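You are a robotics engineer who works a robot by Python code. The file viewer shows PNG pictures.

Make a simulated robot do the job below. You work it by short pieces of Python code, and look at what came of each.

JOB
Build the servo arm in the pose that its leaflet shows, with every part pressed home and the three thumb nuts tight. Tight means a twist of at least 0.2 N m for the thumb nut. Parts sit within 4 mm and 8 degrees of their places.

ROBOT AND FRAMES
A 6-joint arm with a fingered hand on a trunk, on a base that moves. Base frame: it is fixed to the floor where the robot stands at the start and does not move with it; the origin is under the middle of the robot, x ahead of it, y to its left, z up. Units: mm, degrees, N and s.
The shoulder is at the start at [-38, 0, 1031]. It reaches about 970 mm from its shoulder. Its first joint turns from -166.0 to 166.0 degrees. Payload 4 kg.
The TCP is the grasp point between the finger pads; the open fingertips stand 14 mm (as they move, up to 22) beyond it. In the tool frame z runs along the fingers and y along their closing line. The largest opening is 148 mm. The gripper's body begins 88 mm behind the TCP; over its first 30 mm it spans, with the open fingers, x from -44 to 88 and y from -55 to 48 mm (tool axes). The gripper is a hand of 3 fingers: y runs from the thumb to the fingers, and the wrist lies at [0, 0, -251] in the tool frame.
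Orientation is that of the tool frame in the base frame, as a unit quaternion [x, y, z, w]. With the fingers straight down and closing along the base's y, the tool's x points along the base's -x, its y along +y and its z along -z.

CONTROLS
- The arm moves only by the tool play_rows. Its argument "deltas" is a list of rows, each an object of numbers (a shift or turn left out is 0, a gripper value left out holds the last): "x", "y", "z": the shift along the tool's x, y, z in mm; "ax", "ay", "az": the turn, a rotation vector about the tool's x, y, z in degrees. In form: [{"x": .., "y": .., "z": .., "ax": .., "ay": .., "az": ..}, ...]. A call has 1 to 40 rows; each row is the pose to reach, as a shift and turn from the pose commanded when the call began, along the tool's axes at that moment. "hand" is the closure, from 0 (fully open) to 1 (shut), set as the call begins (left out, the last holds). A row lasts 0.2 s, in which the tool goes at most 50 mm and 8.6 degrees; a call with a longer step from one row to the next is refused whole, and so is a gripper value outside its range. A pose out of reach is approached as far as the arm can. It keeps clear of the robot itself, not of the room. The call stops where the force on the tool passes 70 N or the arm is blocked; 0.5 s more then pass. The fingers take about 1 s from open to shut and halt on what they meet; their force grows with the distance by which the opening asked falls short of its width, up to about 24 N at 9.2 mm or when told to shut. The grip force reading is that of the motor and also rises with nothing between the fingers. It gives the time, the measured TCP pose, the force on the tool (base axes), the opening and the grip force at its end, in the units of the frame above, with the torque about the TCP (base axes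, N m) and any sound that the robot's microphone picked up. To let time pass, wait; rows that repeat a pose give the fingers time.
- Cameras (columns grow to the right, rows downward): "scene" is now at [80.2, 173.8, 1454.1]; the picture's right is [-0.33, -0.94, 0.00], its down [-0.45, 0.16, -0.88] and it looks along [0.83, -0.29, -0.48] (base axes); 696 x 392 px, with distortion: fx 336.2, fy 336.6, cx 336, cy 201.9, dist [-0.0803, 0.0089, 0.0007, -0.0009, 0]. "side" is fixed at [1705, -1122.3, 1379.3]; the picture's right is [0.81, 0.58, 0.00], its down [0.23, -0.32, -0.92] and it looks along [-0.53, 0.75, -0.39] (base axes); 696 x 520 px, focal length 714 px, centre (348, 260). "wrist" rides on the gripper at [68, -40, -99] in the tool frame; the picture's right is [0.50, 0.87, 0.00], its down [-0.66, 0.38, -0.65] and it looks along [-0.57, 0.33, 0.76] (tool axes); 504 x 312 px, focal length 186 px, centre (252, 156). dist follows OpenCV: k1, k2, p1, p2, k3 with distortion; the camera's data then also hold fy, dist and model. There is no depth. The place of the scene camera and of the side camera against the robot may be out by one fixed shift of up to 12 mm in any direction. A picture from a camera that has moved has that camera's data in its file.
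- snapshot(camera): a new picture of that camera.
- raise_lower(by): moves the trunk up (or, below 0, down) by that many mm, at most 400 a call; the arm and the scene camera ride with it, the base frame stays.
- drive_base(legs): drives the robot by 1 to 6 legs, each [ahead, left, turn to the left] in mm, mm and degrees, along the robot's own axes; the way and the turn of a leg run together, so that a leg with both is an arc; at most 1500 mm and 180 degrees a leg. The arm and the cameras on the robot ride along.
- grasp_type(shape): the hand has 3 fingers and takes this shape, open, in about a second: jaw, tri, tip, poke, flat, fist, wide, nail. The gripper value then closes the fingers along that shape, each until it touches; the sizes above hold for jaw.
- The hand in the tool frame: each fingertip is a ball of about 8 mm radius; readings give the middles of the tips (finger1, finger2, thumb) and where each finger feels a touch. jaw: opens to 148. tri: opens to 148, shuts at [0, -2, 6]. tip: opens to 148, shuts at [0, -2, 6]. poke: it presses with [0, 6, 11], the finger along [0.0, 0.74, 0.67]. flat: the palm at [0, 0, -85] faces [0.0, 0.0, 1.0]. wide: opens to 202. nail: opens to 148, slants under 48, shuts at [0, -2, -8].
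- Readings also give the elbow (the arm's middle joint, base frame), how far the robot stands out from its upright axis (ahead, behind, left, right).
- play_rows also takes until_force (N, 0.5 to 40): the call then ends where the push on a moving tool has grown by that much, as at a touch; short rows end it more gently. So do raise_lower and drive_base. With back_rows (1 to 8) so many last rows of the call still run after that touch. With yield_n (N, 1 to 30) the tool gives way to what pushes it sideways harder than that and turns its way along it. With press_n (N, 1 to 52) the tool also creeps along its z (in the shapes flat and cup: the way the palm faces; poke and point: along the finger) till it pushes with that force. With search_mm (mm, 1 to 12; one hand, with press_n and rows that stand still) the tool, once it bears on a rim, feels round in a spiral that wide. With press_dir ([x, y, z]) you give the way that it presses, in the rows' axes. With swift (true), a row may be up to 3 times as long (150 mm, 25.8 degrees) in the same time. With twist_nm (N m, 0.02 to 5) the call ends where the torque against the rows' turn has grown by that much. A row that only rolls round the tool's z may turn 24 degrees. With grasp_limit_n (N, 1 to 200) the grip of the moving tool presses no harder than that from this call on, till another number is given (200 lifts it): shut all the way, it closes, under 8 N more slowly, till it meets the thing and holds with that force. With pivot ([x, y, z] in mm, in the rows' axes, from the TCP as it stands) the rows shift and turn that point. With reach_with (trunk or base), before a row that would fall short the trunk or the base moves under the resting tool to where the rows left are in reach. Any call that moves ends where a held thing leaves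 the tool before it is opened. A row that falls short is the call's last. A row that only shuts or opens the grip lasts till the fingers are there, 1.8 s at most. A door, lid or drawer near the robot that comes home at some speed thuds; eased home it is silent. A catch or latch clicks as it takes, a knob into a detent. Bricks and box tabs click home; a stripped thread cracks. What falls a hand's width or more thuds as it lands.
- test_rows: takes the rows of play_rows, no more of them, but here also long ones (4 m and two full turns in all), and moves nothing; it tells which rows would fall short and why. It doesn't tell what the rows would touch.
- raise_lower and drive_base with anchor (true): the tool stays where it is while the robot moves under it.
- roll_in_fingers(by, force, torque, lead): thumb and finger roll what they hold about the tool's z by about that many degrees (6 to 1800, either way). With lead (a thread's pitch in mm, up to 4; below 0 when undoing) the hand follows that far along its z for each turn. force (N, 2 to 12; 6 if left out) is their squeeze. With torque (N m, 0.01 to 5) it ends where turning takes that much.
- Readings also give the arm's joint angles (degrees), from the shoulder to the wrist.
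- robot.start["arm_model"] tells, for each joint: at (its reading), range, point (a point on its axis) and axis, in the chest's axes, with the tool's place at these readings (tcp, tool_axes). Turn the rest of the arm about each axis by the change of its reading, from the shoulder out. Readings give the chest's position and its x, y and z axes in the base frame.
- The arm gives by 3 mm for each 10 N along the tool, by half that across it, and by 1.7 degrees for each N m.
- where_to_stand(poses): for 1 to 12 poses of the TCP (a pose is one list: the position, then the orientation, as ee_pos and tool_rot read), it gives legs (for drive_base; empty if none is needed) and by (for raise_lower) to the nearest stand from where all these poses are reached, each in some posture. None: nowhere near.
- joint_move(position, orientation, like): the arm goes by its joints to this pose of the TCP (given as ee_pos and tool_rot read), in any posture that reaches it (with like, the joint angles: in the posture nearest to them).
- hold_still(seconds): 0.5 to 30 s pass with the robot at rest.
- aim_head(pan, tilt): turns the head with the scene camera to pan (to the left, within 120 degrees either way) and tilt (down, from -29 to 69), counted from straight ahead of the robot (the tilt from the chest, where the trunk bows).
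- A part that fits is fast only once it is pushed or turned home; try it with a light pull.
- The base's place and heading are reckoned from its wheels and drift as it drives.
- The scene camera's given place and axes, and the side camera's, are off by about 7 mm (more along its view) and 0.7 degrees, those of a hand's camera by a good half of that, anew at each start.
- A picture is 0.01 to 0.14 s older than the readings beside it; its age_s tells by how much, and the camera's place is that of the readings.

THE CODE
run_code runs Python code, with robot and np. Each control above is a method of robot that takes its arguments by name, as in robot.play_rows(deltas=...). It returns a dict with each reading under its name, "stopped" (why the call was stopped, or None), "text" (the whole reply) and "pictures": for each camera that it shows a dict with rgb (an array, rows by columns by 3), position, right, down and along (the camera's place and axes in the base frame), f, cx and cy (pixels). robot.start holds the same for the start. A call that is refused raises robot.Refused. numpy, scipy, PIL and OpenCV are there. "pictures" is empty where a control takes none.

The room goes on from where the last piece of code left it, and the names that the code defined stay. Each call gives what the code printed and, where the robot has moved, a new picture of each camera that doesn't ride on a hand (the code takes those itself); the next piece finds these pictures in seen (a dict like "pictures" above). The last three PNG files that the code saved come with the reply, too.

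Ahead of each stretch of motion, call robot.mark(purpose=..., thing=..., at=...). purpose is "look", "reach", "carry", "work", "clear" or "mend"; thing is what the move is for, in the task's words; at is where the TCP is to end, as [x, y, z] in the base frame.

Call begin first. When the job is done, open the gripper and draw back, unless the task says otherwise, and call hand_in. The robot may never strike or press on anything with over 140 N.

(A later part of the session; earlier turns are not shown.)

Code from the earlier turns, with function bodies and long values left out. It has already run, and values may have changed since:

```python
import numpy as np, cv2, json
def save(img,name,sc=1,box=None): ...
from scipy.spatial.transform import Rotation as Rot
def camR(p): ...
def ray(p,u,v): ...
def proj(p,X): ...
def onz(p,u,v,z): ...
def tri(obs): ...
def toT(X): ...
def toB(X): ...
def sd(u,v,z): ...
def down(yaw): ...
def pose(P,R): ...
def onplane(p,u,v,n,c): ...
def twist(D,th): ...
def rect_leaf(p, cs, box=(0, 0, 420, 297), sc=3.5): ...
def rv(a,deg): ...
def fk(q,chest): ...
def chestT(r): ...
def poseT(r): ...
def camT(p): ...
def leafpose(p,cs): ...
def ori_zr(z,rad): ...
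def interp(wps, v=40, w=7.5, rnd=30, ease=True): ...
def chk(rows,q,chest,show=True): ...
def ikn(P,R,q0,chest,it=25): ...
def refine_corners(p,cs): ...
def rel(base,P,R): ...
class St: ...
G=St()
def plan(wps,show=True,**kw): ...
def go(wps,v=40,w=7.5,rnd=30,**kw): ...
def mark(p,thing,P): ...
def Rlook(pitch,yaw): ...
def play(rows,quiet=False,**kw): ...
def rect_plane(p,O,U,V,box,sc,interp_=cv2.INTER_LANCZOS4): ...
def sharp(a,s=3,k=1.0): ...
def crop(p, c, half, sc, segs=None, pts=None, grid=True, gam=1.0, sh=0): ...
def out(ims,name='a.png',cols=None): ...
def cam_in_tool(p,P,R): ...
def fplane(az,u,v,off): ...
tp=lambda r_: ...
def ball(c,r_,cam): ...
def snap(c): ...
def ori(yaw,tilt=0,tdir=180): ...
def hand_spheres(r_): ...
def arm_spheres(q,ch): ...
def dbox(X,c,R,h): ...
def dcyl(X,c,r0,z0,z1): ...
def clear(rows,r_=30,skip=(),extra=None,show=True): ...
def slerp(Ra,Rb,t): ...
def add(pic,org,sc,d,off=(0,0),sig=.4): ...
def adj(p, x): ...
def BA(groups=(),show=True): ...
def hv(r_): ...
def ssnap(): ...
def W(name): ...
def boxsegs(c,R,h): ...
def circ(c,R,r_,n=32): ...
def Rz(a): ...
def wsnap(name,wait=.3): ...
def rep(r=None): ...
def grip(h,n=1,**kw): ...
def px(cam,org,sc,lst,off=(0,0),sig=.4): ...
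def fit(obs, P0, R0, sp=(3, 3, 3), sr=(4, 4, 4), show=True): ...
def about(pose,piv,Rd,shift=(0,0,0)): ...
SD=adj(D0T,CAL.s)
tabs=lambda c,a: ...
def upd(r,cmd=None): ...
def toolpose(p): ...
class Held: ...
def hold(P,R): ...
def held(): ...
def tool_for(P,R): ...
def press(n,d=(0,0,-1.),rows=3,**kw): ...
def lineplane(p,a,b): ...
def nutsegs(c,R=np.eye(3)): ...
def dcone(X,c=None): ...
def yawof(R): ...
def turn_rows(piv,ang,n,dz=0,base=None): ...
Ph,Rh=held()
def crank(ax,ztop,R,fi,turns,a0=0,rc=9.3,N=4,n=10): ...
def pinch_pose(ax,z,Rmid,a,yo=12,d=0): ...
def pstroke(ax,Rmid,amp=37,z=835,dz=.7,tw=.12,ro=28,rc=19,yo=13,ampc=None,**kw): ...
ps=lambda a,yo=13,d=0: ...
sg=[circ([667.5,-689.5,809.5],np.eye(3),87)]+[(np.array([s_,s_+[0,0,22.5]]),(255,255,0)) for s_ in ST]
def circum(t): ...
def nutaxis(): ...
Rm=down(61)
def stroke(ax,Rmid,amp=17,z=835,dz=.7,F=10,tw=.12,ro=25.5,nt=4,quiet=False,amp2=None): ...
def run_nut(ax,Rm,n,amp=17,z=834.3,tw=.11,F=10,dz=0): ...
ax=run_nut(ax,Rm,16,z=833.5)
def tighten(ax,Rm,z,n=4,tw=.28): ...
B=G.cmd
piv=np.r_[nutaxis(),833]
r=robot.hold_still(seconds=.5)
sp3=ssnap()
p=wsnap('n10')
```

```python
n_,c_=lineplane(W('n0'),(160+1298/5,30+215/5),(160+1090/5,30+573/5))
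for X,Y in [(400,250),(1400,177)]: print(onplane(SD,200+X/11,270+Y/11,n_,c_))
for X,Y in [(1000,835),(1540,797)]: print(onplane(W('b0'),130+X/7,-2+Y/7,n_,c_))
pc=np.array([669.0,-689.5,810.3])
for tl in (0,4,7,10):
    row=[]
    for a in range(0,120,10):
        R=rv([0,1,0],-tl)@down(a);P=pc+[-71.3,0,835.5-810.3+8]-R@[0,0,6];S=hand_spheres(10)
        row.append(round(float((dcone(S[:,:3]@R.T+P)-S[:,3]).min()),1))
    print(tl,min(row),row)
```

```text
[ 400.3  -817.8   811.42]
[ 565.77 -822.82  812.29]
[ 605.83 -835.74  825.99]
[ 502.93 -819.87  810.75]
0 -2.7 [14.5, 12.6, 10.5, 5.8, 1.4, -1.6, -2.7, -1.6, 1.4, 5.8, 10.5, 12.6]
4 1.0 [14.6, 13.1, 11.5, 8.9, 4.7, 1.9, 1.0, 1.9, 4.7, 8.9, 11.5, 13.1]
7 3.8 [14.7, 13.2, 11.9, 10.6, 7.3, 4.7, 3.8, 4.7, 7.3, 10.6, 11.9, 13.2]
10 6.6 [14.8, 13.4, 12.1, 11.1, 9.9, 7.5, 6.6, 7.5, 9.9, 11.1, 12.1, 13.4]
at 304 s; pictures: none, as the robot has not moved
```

```python
mark('clear','thumb nut',G.P+[0,0,30])
B=G.cmd;Rn=ori(90,5,270);nA=np.array([634.3,-843.8,821.6])
Pn=nA+[0,-.7,-3.6]-Rn@[0,0,5.5]
play([(B[0]+[0,0,.5],Rz(2)@B[1]),(B[0]+[-1,-1,2],Rz(8)@B[1]),(B[0]+[-2,-2,14],Rz(13)@B[1]),(B[0]+[-2,-5,30],Rz(18)@B[1])],hand=hv(27))
mark('reach','thumb nut',Pn)
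wp=[(Pn+[0,40,42],slerp(G.cmd[1],Rn,.7)),(Pn+[0,0,22],Rn)]
rows,e=plan(wp,False,v=30,rnd=15);b=clear(rows,26)
play(rows,hand=hv(25.5));print(G.r['fingertips'])
p=wsnap('m0')
out(crop(p,(252,135),(60,45),8,nutsegs(nA)+[(np.array([[560,-822.7,812.3],[700,-827,812.3]]),(255,255,0))],sh=.8,gam=.8))
```

```text
t=305.1 P=[ 632.4 -753.9  862.3] err=[-2.  -0.4  1.1] [ 0.   0.1 -0.2] F=[ 0.9 -0.4  0.2] Tq=[-0.04 -0.01  0.03] open=37.3 gf=0.0 q=[ -5.  56.  71.  -0.  48. -62.]
n 5 maxerr 0.0 qmin [  -3.   56.   69.    1.   48. -101.] qmax [  5.  59.  72.   7.  48. -68.] end [   5.   59.   69.    7.   48. -101.] maxstep [ 3.  2.  1.  2.  0. 11.]
{'table': (27.2, 4, 31), 'leaflet': (46.8, 0, 37), 'cone': (24.2, 0, 20)}
t=306.6 P=[ 633.3 -844.2  845.6] err=[-1.   0.8  0.1] [-0.1 -0.  -0.6] F=[ 0.8 -0.6  0.9] Tq=[ 0.01 -0.02 -0.02] open=34.3 gf=0.1 q=[   5.   59.   69.    7.   49. -100.]
[[22.0, 12.7, 6.8], [-21.7, 12.7, 6.6], [0.1, -26.5, 6.5]]
crop origin 192 90 sc 8
at 307 s; pictures: scene, side, a.png
```

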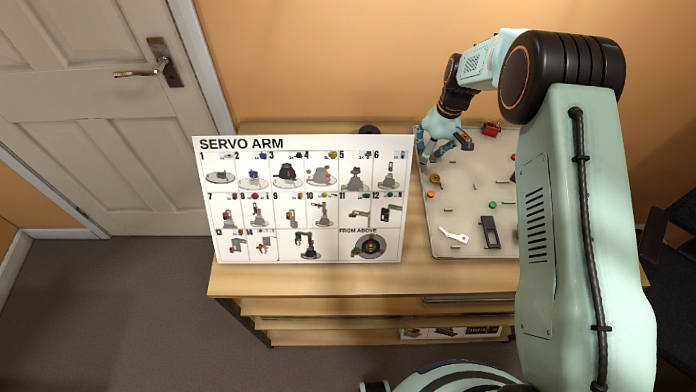

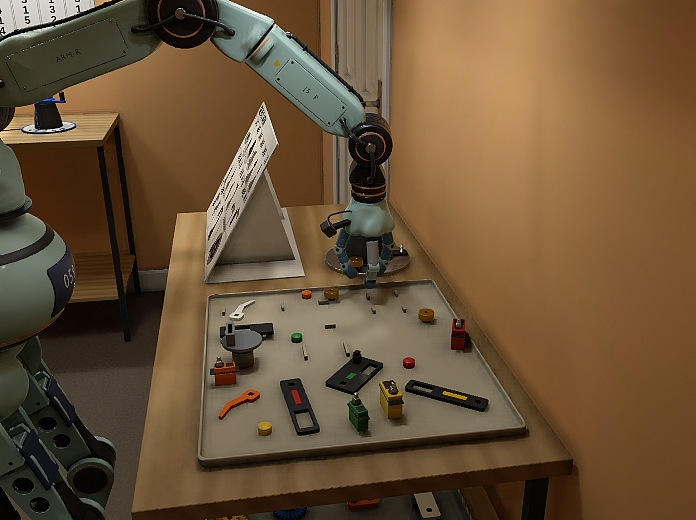

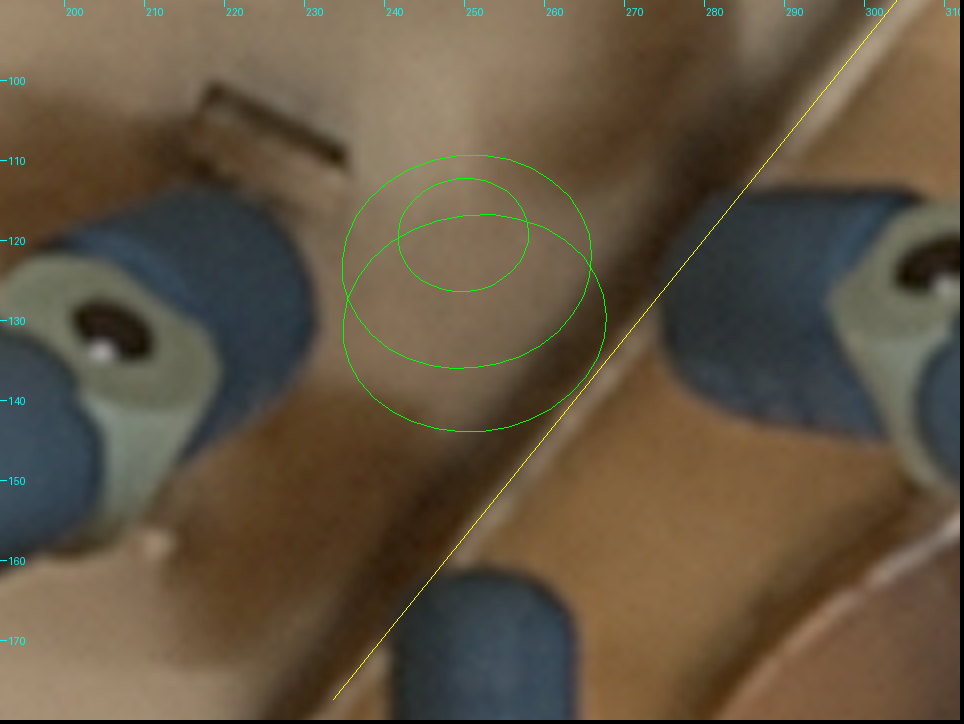

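```python
sp4=ssnap()
d=np.abs(sp4['rgb'].astype(int)-sp3['rgb']).sum(2).clip(0,255).astype('u1')
out([crop(p,(252,90),(252,90),3),crop(dict(sp4,rgb=np.dstack([d]*3)),(360,360),(190,110),2.0),crop(sp4,(345,295),(45,22),8)],cols=1)
```

```text
crop origin 0 0 sc 3
crop origin 170 250 sc 2.0
crop origin 300 273 sc 8
at 307 s; pictures: a.png
```

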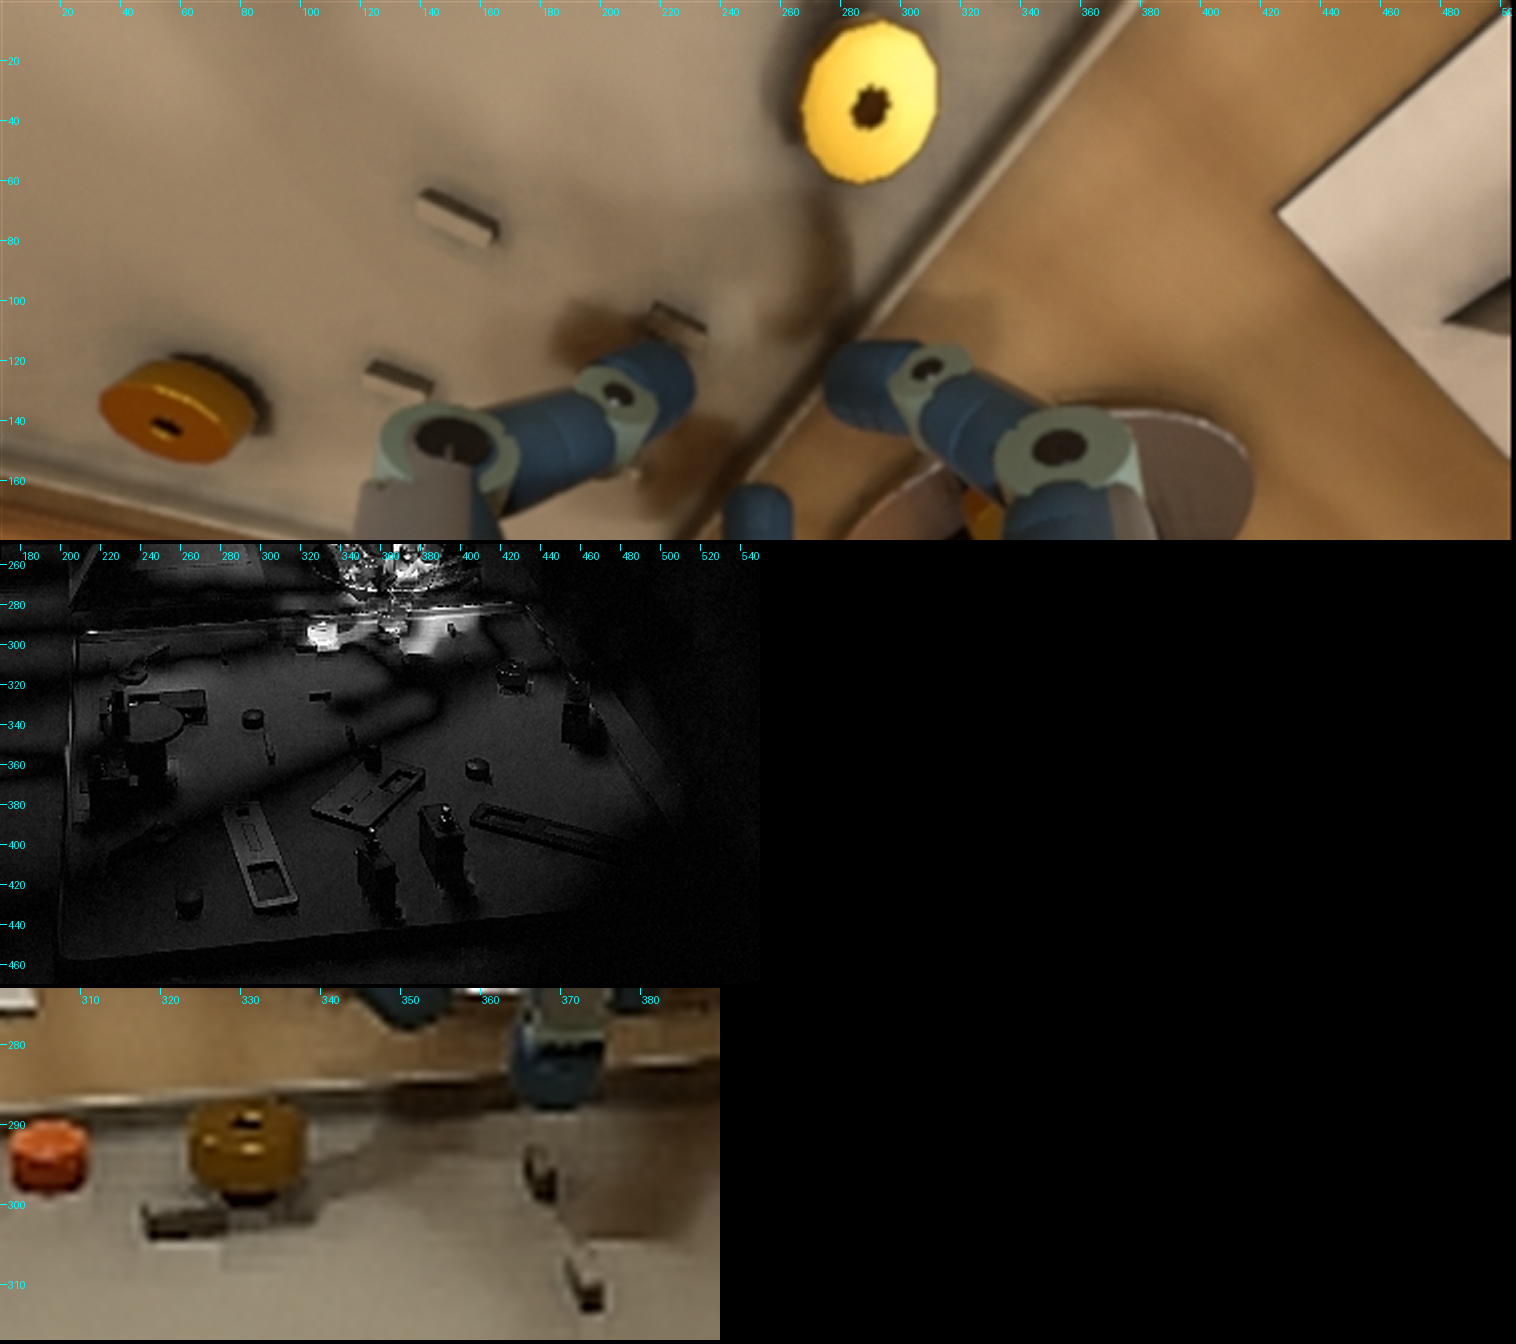

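```python
X,e=tri([(p,290.2,35.3),(sp4,330.7,289.7)]);print(X,e,onz(p,290.2,35.3,821.8))
nA=onz(p,290.2,35.3,821.8);nA=np.array([nA[0]+.3,nA[1],821.6])
Rn=down(90);Pn=nA+[0,0,1.0]
mark('reach','thumb nut',Pn)
go([(Pn+[0,0,20],Rn)],v=30,hand=hv(26.5))
p=wsnap('m1')
out(crop(p,(252,135),(50,35),8,nutsegs(nA),sh=.8,gam=.8))
```

```text
[ 567.33 -856.48  820.46] [0.5, 0.5] [ 567.83 -856.99  821.8 ]
t=307.8 P=[ 567.1 -857.4  842.7] err=[-1.  -0.5  0.1] [ 0.1 -0.  -0.3] F=[ 0.8  0.8 -0.6] Tq=[-0.01  0.   -0.02] open=35.6 gf=0.0 q=[  5.  50.  88.   1.  37. -96.]
crop origin 202 100 sc 8
at 308 s; pictures: scene, side, a.png
```

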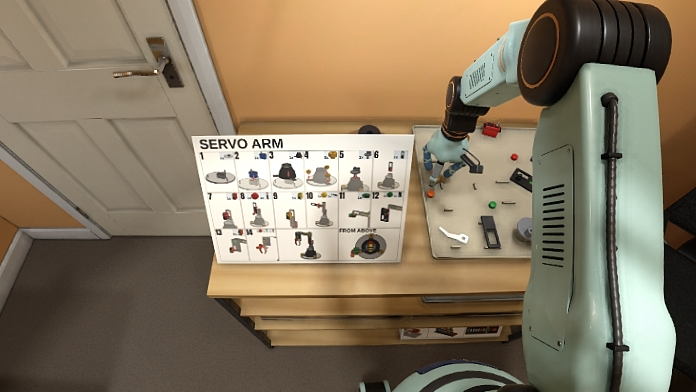

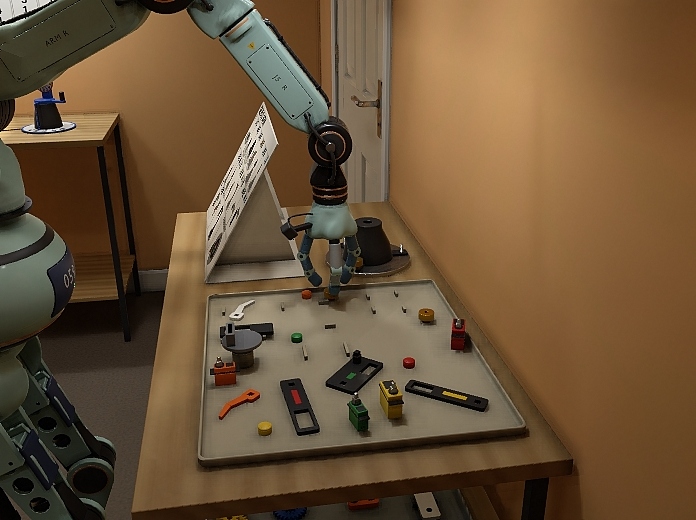

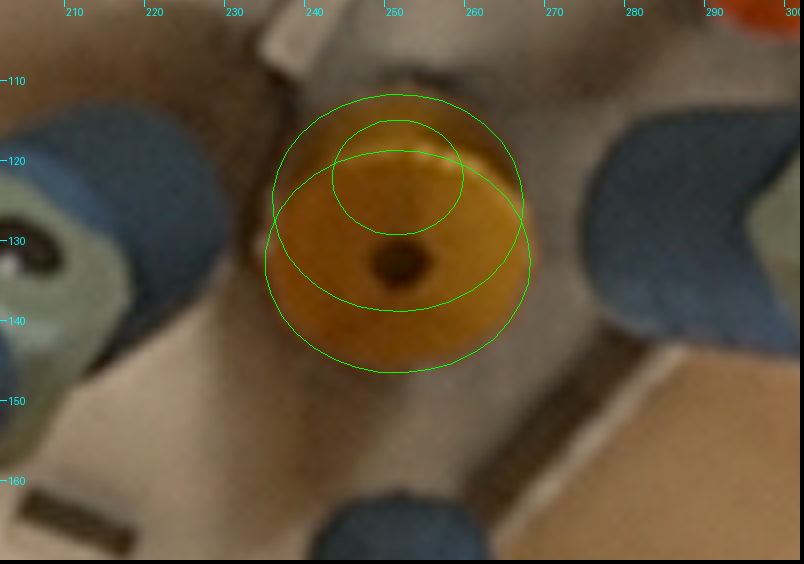

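```python
go([(Pn+[0,.3,0],Rn)],v=15)
grip(1,grasp_limit_n=8)
hold(nA,np.eye(3))
s1=np.array([632.3,-629,810.3]);Rm=down(61)
T1=(s1+[0,0,22.5+18+14],Rm)
mark('carry','thumb nut',T1[0]-[0,0,30])
wp=[(G.cmd[0]+[8,10,45],Rn),(np.array([612,-735,912.]),down(72)),(T1[0]+[-3,-3,35],Rm),T1]
rows,e=plan(wp,False,v=32,rnd=15);b=clear(rows,21,extra=[[0,0,10,14]])
if min(v[0] for v in b.values())>5:
    play(rows);print(G.r['fingertips'])
    p=wsnap('m2');sp=ssnap();Ph,Rh=held()
    sg=nutsegs(Ph)+[(np.array([s1,s1+[0,0,22.5]]),(255,255,0))]
    out([crop(p,(252,125),(45,45),9,sg,sh=.8,gam=.7),crop(sp,Ph-[0,0,22],(20,25),16,sg,gam=.7)])
```

```text
t=308.6 P=[ 569.7 -856.2  822.2] err=[ 1.6  0.5 -0.4] [-0.1  0.  -0.3] F=[-0.3 -0.1  0.6] Tq=[-0.03 -0.01 -0.03] open=35.6 gf=0.1 q=[  5.  53.  87.   1.  36. -96.]
t=309.7 P=[ 569.3 -856.2  822.1] err=[ 0.4  0.3 -0.3] [-0.1  0.  -0.1] F=[ 0.6 -0.4  0.3] Tq=[-0.01 -0.01 -0.01] open=21.1 gf=6.0 q=[  5.  53.  87.   1.  36. -96.] | mean force: [-0.03, -0.1, 0.47] | touch: [[12.2, 7.0, 5.5], [-10.5, 7.1, 5.8], [2.0, -12.9, 6.6]]
  tips [[16.8, 10.6, 5.5], [-15.5, 8.7, 4.2], [-0.4, -17.8, 6.2]]
n 11 maxerr 0.0 qmin [-16.  48.  64.  -2.  37. -96.] qmax [  5.  59.  87.   1.  54. -45.] end [-16.  59.  64.  -2.  52. -45.] maxstep [3. 3. 4. 0. 3. 7.]
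{'table': (12.8, 0, 39), 'leaflet': (31.3, 10, 37), 'cone': (8.3, 7, 20)}
t=312.3 P=[ 631.6 -629.4  862.6] err=[-0.7 -0.4 -2.2] [0.1 0.3 0.5] F=[ 0.6  0.4 -0.4] Tq=[-0.01  0.04  0.04] open=20.8 gf=8.5 q=[-16.  60.  64.  -1.  53. -46.] | touch: [[12.4, 6.3, 6.2], [-10.5, 6.1, 5.7], [2.0, -12.7, 5.2]]
[[16.8, 10.6, 5.5], [-15.5, 8.7, 4.2], [-0.4, -17.8, 6.2]]
crop origin 207 80 sc 9
crop origin 323 208 sc 16
at 312 s; pictures: scene, side, a.png
```

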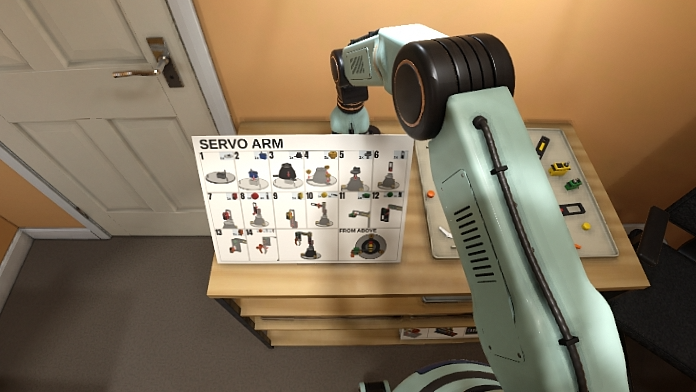

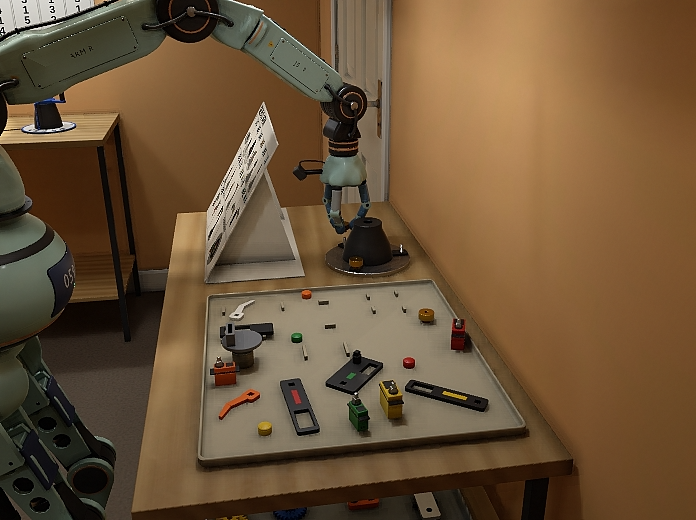

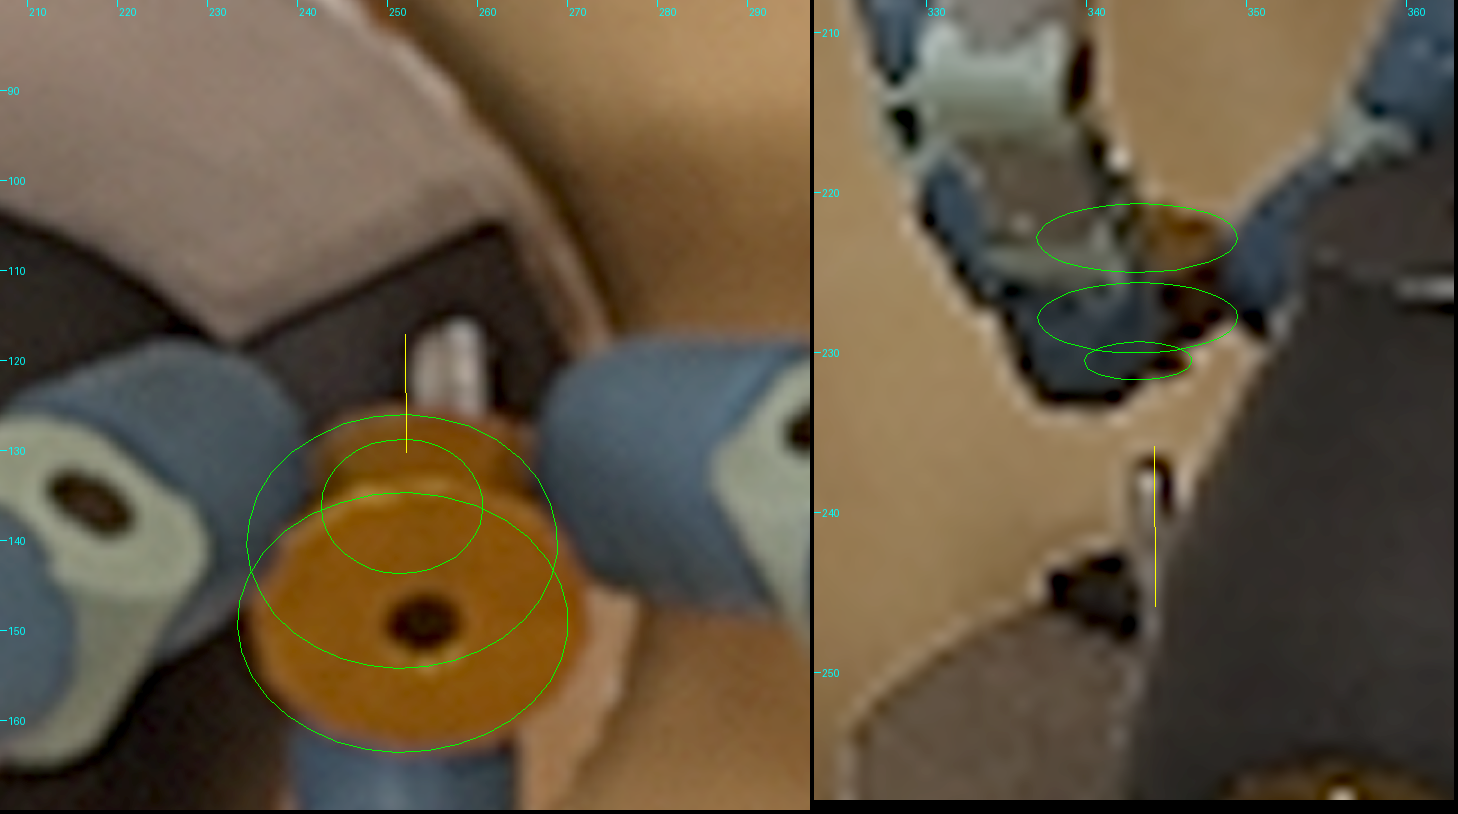

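```python
nt=onz(p,207+423/9,80+621/9,Ph[2]);sb=onz(p,207+452/9,80+353/9,814);sx=onplane(sp,323+(1153-814)/16,208+500/16,[0,1,0],sb[1]);print(nt,sb,sx)
hold(nt,np.eye(3));s1=np.array([(sb[0]+sx[0])/2,sb[1],810.3])
go([tool_for([s1[0],s1[1],853],np.eye(3))],v=10)
mark('work','thumb nut',G.P-[0,0,20])
r=press(4,rows=13);print(held()[0],r['fingertips'])
```

```text
[ 629.16 -628.02  862.11] [ 632.19 -624.28  814.  ] [ 632.95 -624.28  823.45]
t=312.9 P=[ 633.6 -625.3  854.6] err=[-1.4  0.4  1.1] [ 0.2  0.  -0. ] F=[ 0.6 -0.5 -0.9] Tq=[-0.01 -0.02  0.02] open=20.8 gf=7.9 q=[-16.  61.  62.  -1.  53. -46.] | touch: [[11.8, 7.3, 5.0], [-10.0, 6.6, 5.6], [2.2, -12.8, 6.4]]
t=315.8 P=[ 634.3 -626.1  836.1] err=[0. 0. 0.] [0. 0. 0.] F=[-0.1 -0.5  1.6] Tq=[-0.01 -0.01  0.  ] open=21.1 gf=7.8 q=[-16.  63.  61.  -1.  52. -46.] | mean force: [0.04, -0.17, -0.38] | touch: [[12.3, 7.0, 6.0], [-10.0, 7.4, 5.7], [1.6, -12.8, 5.5]]
[ 631.87 -624.78  835.6 ] [[16.8, 10.6, 5.5], [-15.2, 8.7, 6.3], [-0.4, -17.8, 6.2]]
at 316 s; pictures: scene, side
```

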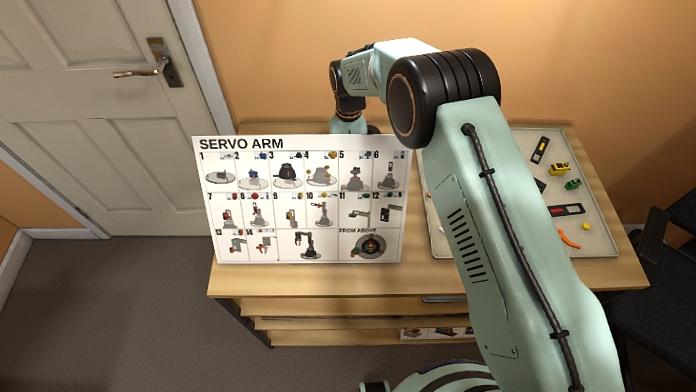

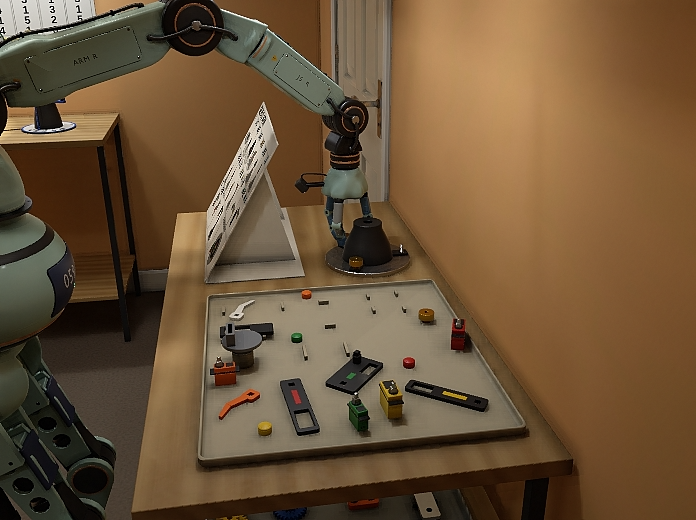

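```python
ax=nutaxis();print(ax,held()[0]);ax=(ax+held()[0][:2])/2
r=play(turn_rows(np.r_[ax,830],-17,4),press_n=3)
def Rtop(yaw,tilt,tdir): return ori(yaw,tilt,tdir)
def toppose(ax,ztop,yaw,tilt,tdir,lift=0):
    R=Rtop(yaw,tilt,tdir);a=np.radians(tdir)
    return (np.array([ax[0]+.7*np.cos(a),ax[1]+.7*np.sin(a),ztop+9.3+lift])-R@[0,0,6],R)
G.cmd=(G.P-[0,0,1],G.R.copy());y0=yawof(G.R)
play([(G.cmd[0]+[0,0,.5],Rz(.5)@G.cmd[1]),(G.cmd[0]+[0,0,3],Rz(6)@G.cmd[1]),(G.cmd[0]+[0,0,12],ori(y0+12,2,121)),toppose(ax,835.6,y0+17,4,121,5)],hand=hv(25.5))
y0+=17
play([toppose(ax,835.6,y0,4,121,l) for l in (4.5,3,1,0)],hand=hv(10));print(G.r['fingertips'])
r=press(9,rows=3)
def roll(ang,step=20,**kw):
    B=(G.P.copy(),G.R.copy()) if 'press_n' in kw else G.cmd
    G.cmd=B;n=int(np.ceil(abs(ang)/step))
    ds=[dict(az=float(ang*(k+1)/n)) for k in range(n)]
    r=robot.play_rows(deltas=ds,**kw);upd(r,None if 'press_n' in kw else (B[0],B[1]@Rz(ang)));rep();return r
pA=wsnap('m3')
r=roll(120,15,press_n=9);print(r['fingertips'])
pB=wsnap('m4')
out([crop(pA,(252,135),(35,35),9,sh=.8,gam=.7),crop(pB,(252,135),(35,35),9,sh=.8,gam=.7)])
```

```text
[ 633.33 -625.01] [ 631.87 -624.78  835.6 ]
t=317.1 P=[ 634.  -626.5  836. ] err=[0. 0. 0.] [0. 0. 0.] F=[ 0.4 -0.1  2.2] Tq=[-0.04  0.    0.16] open=21.1 gf=8.2 q=[-16.  63.  61.  -2.  52. -28.] | touch: [[11.8, 7.4, 5.8], [-8.7, 7.5, 6.0], [2.4, -13.7, 6.2]]
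t=318.4 P=[ 631.2 -624.   856.1] err=[-0.9 -0.1  0.2] [ 0.1 -0.1 -0.3] F=[-0.6  0.3  0.2] Tq=[-0.01  0.01 -0.02] open=33.9 gf=0.0 q=[-18.  60.  65.  -7.  50. -40.]
t=319.7 P=[ 632.8 -623.4  851.7] err=[0.8 0.6 0.8] [ 0.   0.  -0.3] F=[-2.1  3.4  1. ] Tq=[ 0.07  0.03 -0.01] open=6.4 gf=5.7 q=[-18.  60.  64.  -7.  50. -40.] | touch: [[9.6, 4.3, 14.6], -, -]
[[9.6, 5.4, 6.5], [-8.8, 4.9, 4.2], [-0.8, -8.5, 5.3]]
t=320.3 P=[ 630.4 -621.1  850.6] err=[0. 0. 0.] [0. 0. 0.] F=[-2.1  3.8 -1.4] Tq=[ 0.08  0.02 -0.01] open=7.4 gf=7.7 q=[-18.  60.  65.  -7.  50. -40.] | touch: [[7.8, 3.3, 12.6], -, -] | stopped in row 1: the held thing left the tool; the commanded pose is now the measured one
t=322.5 P=[ 635.6 -622.7  849.2] err=[0. 0. 0.] [0. 0. 0.] F=[9.3 3.6 9.5] Tq=[ 0.07 -0.18  0.05] open=7.0 gf=8.4 q=[-18.  61.  64.  -7.  50.  80.] | touch: [[6.8, 5.5, 12.9], -, -]
[[10.8, 5.9, 6.3], [-6.2, 4.7, 3.2], [1.1, -5.1, 3.6]]
crop origin 217 100 sc 9
crop origin 217 100 sc 9
at 323 s; pictures: scene, side, a.png
```

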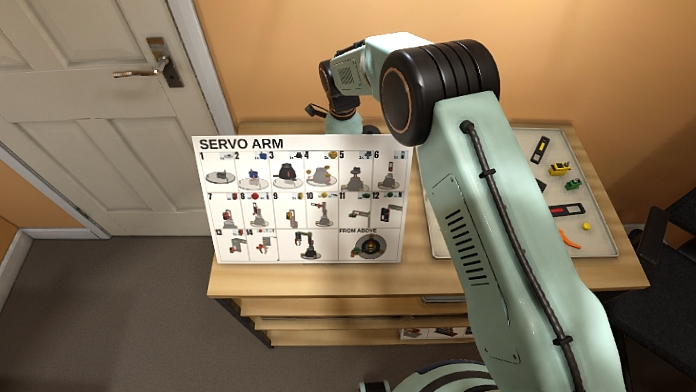

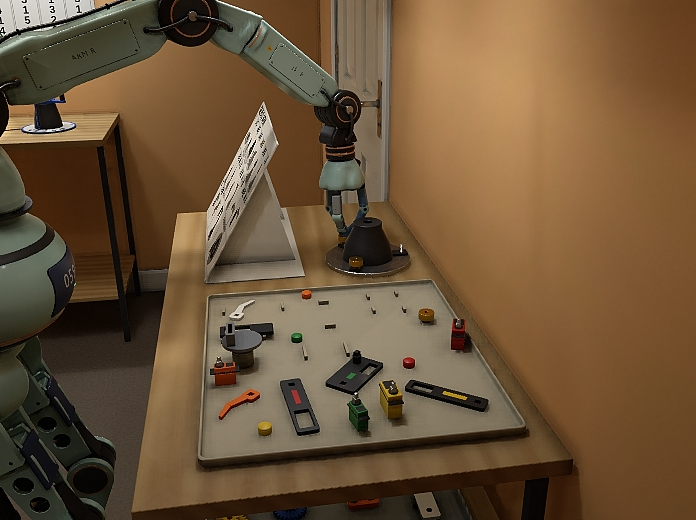

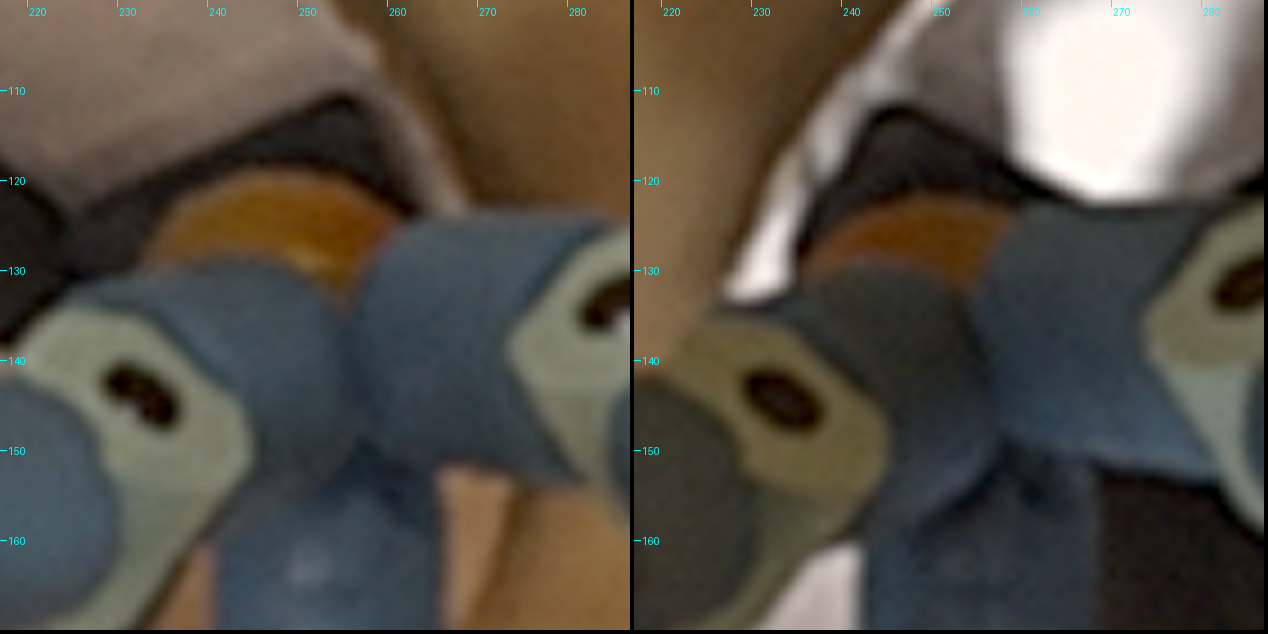

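```python
Rm=down(-59)
G.cmd=(G.P+[-1.5,-.5,-3],G.R.copy())
play([(G.P+[-1,-.5,3],G.R),(G.P+[-2,-1,6],slerp(G.R,Rm,.5))])
play([(np.array([ax[0],ax[1],855.]),Rm),(np.array([ax[0],ax[1],853.]),Rm)],hand=hv(26))
p=wsnap('m5');sp=ssnap()
out([crop(p,(252,130),(35,35),10,nutsegs(np.r_[ax,835.6]),sh=.8,gam=.7),crop(sp,(367,248),(48,26),10,gam=.7)])
```

```text
t=323.5 P=[ 632.5 -622.1  851.7] err=[0. 0. 0.] [0. 0. 0.] F=[-0.1  0.6  0.3] Tq=[0.   0.01 0.01] open=5.1 gf=7.5 q=[-17.  60.  64.  -6.  50.  79.] | stopped in row 2: the held thing left the tool; the commanded pose is now the measured one
t=324.6 P=[ 632.  -625.6  852.9] err=[-0.6 -0.7 -0.1] [-0.1 -0.1  0.1] F=[ 0.9  0.4 -0.2] Tq=[-0.01 -0.02 -0.01] open=34.9 gf=0.1 q=[-16.  61.  63.  -2.  52.  76.]
crop origin 217 95 sc 10
crop origin 319 222 sc 10
at 325 s; pictures: scene, side, a.png
```

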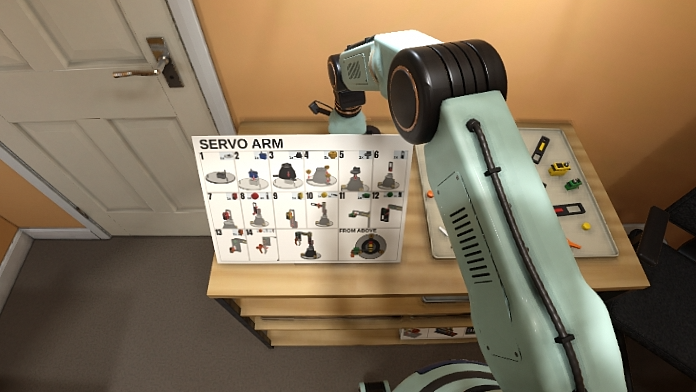

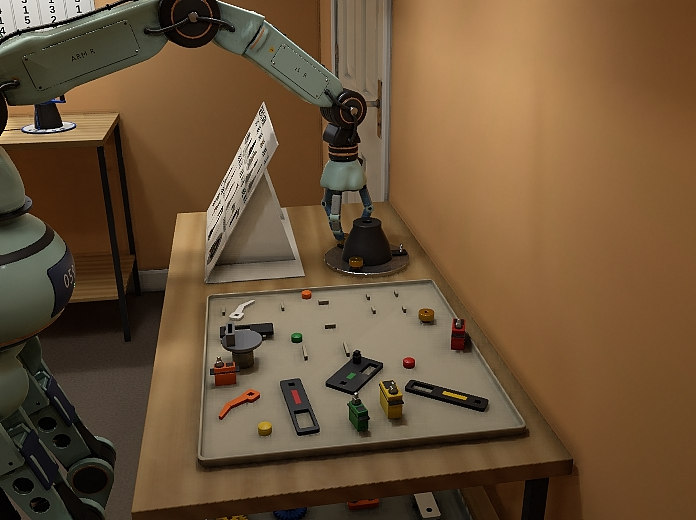

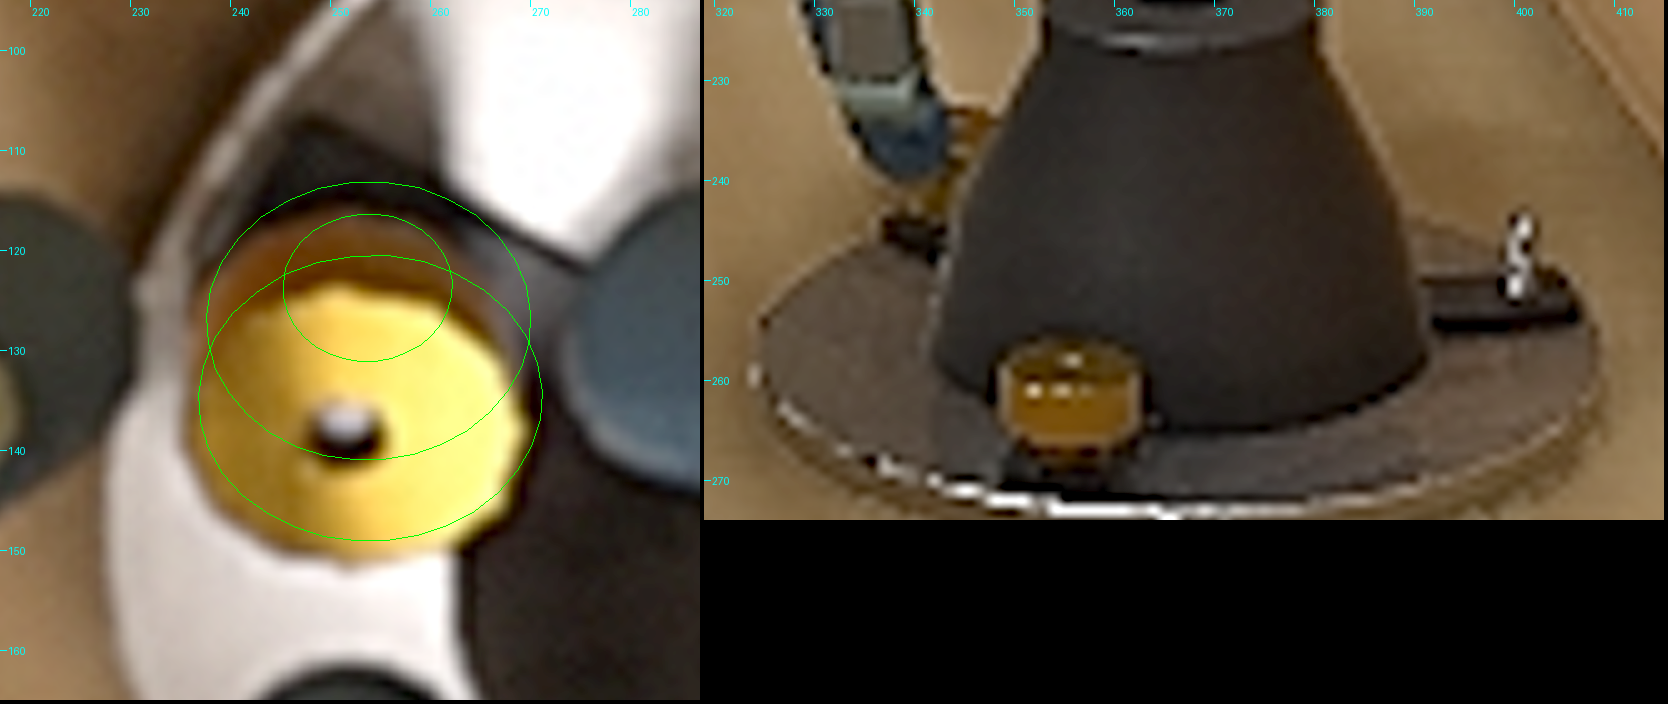

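```python
ax=onz(p,217+346/10,95+433/10,835.6)[:2];print(ax)
go([(np.r_[ax,837.],Rm)],v=12)
for i in range(3):
    r=stroke(ax,Rm,amp=17,z=836,tw=.15)
    ax=ax+.4*(nutaxis()-ax);print('   ',r['fingertips'],ax)
    if r['stopped']:break
```

```text
[ 629.83 -626.13]
t=325.4 P=[ 631.3 -626.   837.5] err=[1.5 0.1 0.5] [-0.1 -0.1  0.1] F=[-0.6  1.3  0.4] Tq=[-0.01  0.02  0.  ] open=35.0 gf=0.1 q=[-16.  62.  63.  -2.  50.  76.]
t=328.5 Fo=[-1.5  0.8  0.2] F=[-0.5  0.8  0.1] Tz=0.18 gf=9.9 a=-17  
    [[17.7, 7.9, 5.9], [-15.3, 8.8, 6.2], [0.0, -18.5, 5.3]] [ 629.97 -625.89]
t=332.1 Fo=[-0.4  0.1  0.4] F=[-0.2  2.1  0.6] Tz=0.15 gf=10.4 a=-17  
    [[17.4, 7.6, 6.6], [-15.1, 9.6, 5.7], [0.1, -17.7, 6.2]] [ 631.14 -625.72]
t=336.1 Fo=[-0.6  0.4  0.7] F=[-0.5  1.8  0.8] Tz=0.27 gf=8.8 a=-16 stopped in row 7: the torque grew by the amount asked; the commanded pose is now the measured one 
    [[17.4, 8.9, 5.4], [-14.1, 9.3, 5.7], [-0.3, -18.0, 5.9]] [ 631.5  -625.93]
at 336 s; pictures: scene, side
```

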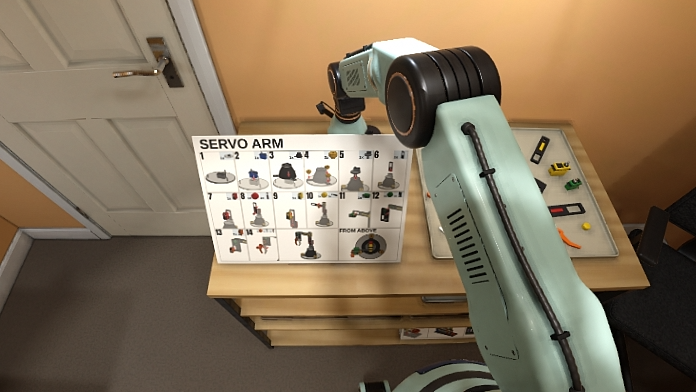

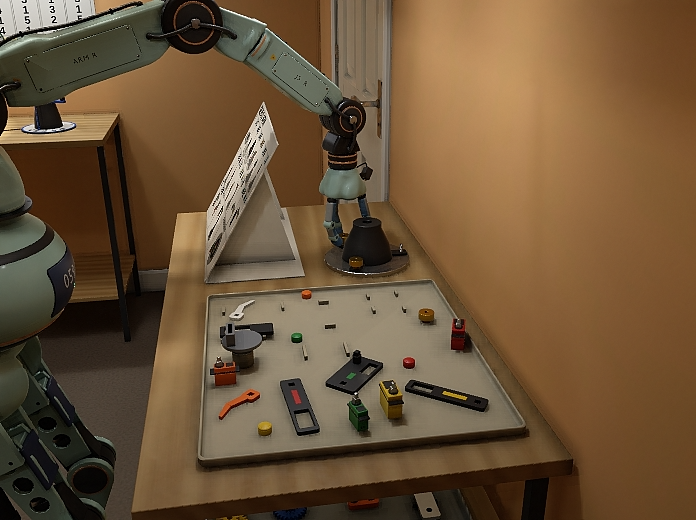

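```python
mark('mend','thumb nut',G.P)
def aoff(Rmid): return np.degrees(Rot.from_matrix(G.cmd[1]@Rmid.T).as_rotvec()[2])
def unstroke(ax,Rmid,z,amp=17,regrip=True,dz=-.8,F=14):
    Pc_=np.array([ax[0],ax[1],z]);ps=lambda a,d=0: about((Pc_,Rmid),Pc_,Rz(a),(0,0,-d))
    a0=aoff(Rmid)
    if regrip:
        play([ps(a0-.4,dz),ps(a0-1,dz/2)]+[ps(a0-1+(-amp-a0+1)*(k+1)/4) for k in range(4)],hand=hv(25.5),quiet=True)
        rows=[ps(-amp+.3),ps(-amp+.6),ps(-amp+1)];a0=-amp+1
    else: rows=[]
    r=play(rows+[ps(a0+(amp-a0)*(k+1)/5,dz*(k+1)/5) for k in range(5)],hand=1,grasp_limit_n=F)
    return r
unstroke(ax,Rm,835.7,regrip=False)
for i in range(3): unstroke(ax,Rm,835.7)
p=wsnap('m6');sp=ssnap()
out([crop(p,(252,140),(35,30),10,sh=.8,gam=.7),crop(sp,(345,240),(20,15),20,gam=.7)])
```

```text
t=338.2 P=[ 631.8 -625.9  835.8] err=[ 0.3  0.  -0.7] [-0.1  0.3 -0.4] F=[-0.9 -2.8  0.1] Tq=[ 0.    0.06 -0.02] open=19.4 gf=14.7 q=[-16.  62.  62.  -2.  51.  59.] | touch: [[12.3, 5.5, 6.8], [-11.7, 4.0, 6.3], [0.2, -12.8, 5.7]]
t=341.9 P=[ 631.1 -625.2  834.7] err=[-0.4  0.7 -1.8] [-0.1 -0.2 -0.5] F=[ 1.3  4.1 -0.4] Tq=[ 0.02 -0.06 -0.18] open=19.7 gf=14.1 q=[-16.  62.  63.  -2.  50.  59.] | touch: [[11.0, 5.6, 5.1], [-11.9, 5.7, 5.1], [-1.0, -13.2, 6.0]]
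t=346.5 P=[ 631.7 -626.1  835.5] err=[ 0.2 -0.2 -1. ] [ 0.2 -0.3 -0.4] F=[-0.6  1.3  0. ] Tq=[ 0.02  0.01 -0.11] open=22.2 gf=13.0 q=[-16.  62.  63.  -1.  50.  58.] | touch: [[10.9, 6.1, 4.8], [-10.3, 7.1, 4.5], [1.0, -13.5, 6.2]]
t=350.2 P=[ 630.9 -627.1  836.3] err=[-0.6 -1.1 -0.2] [-0.1 -0.2 -0.1] F=[0.  1.1 0.2] Tq=[-0.06 -0.04 -0.17] open=21.3 gf=14.5 q=[-16.  62.  63.  -2.  50.  58.] | touch: [[12.5, 5.8, 5.5], [-12.4, 4.9, 5.2], [-0.3, -13.3, 5.1]]
crop origin 217 110 sc 10
crop origin 325 225 sc 20
at 350 s; pictures: scene, side, a.png
```

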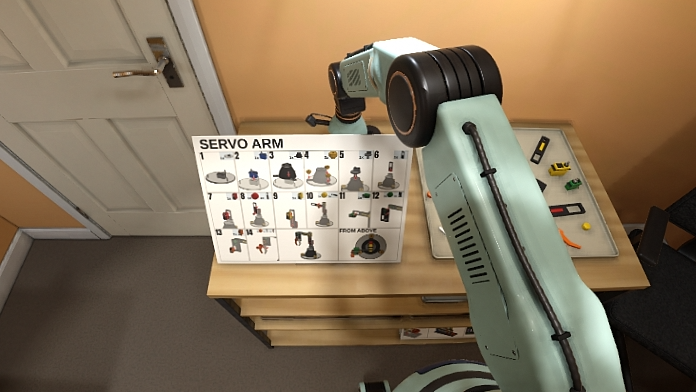

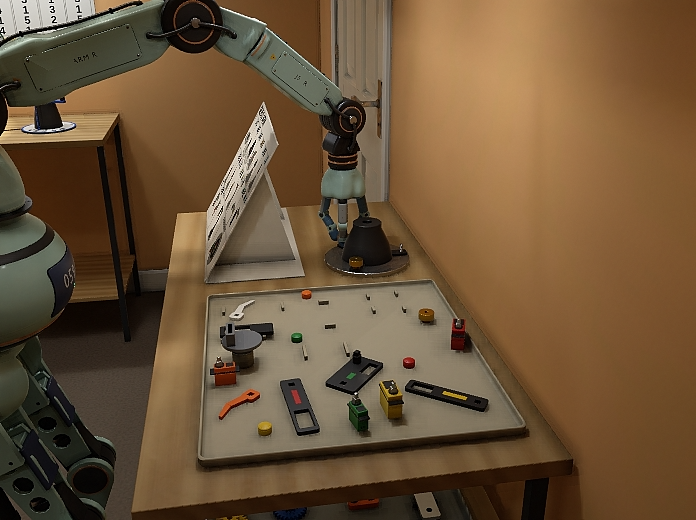

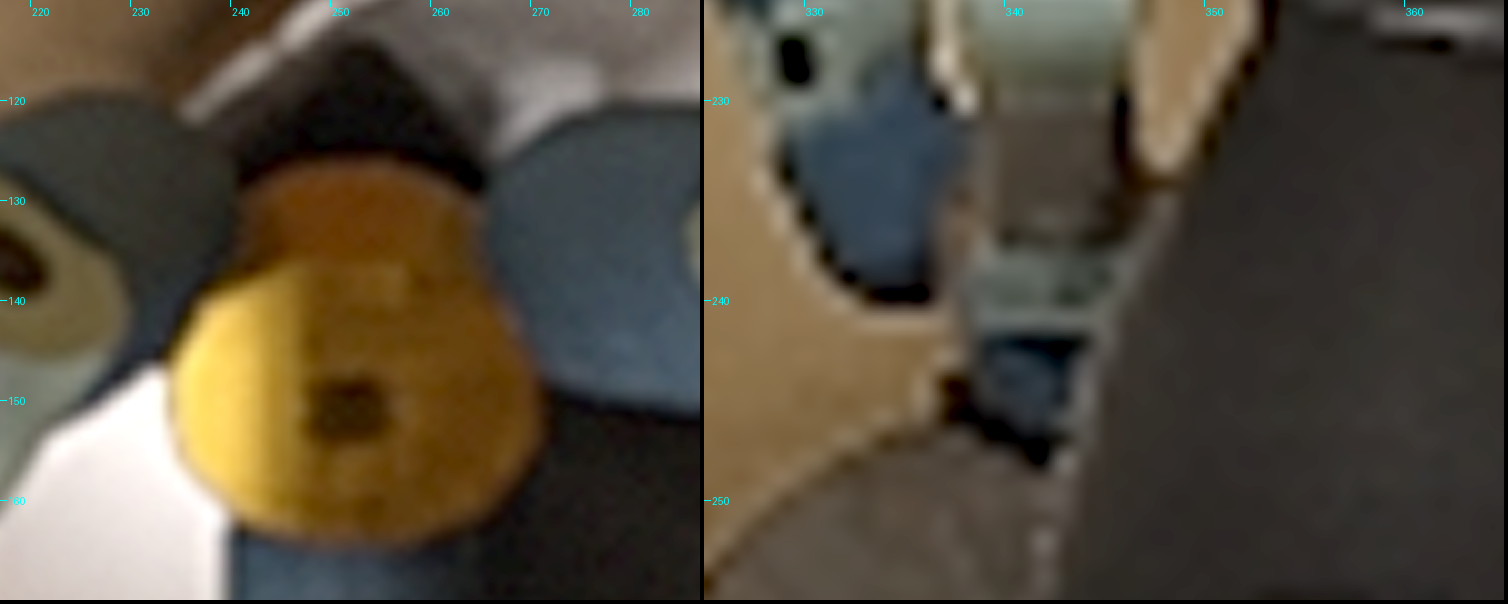

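```python
for i in range(5):
    r=unstroke(ax,Rm,835.7,dz=-3.5)
    if abs(G.Tq[2])<.06 and G.P[2]>838.2: break
```

```text
t=354.1 P=[ 631.7 -625.   836.6] err=[ 0.2  0.9 -2.6] [-0.1  0.1  0.2] F=[-0.6  1.9 -8.9] Tq=[ 0.02  0.02 -0.03] open=21.3 gf=13.8 q=[-16.  62.  63.  -2.  51.  58.] | touch: [[10.7, 7.7, 6.1], [-11.3, 6.1, 4.7], [0.0, -12.8, 5.4]]
t=358.2 P=[ 632.  -626.6  835.6] err=[ 0.5 -0.6 -3.6] [ 0.   0.  -0.1] F=[-0.8  0.4 -8.6] Tq=[-0.01  0.01 -0.06] open=24.2 gf=14.0 q=[-16.  62.  63.  -2.  50.  58.] | touch: [[11.9, 6.0, 5.5], [-9.5, 7.8, 5.0], [0.9, -12.8, 4.2]]
t=363.4 P=[ 632.6 -625.9  838.3] err=[ 1.1  0.  -0.9] [0.3 0.1 0. ] F=[ 1.6 -0.1 -0.2] Tq=[-0.04  0.   -0.02] open=23.5 gf=9.8 q=[-16.  62.  62.  -1.  51.  58.] | touch: [[13.3, 3.6, 5.2], [-10.6, 5.2, 4.8], [-0.6, -12.5, 3.8]]
at 363 s; pictures: scene, side
```

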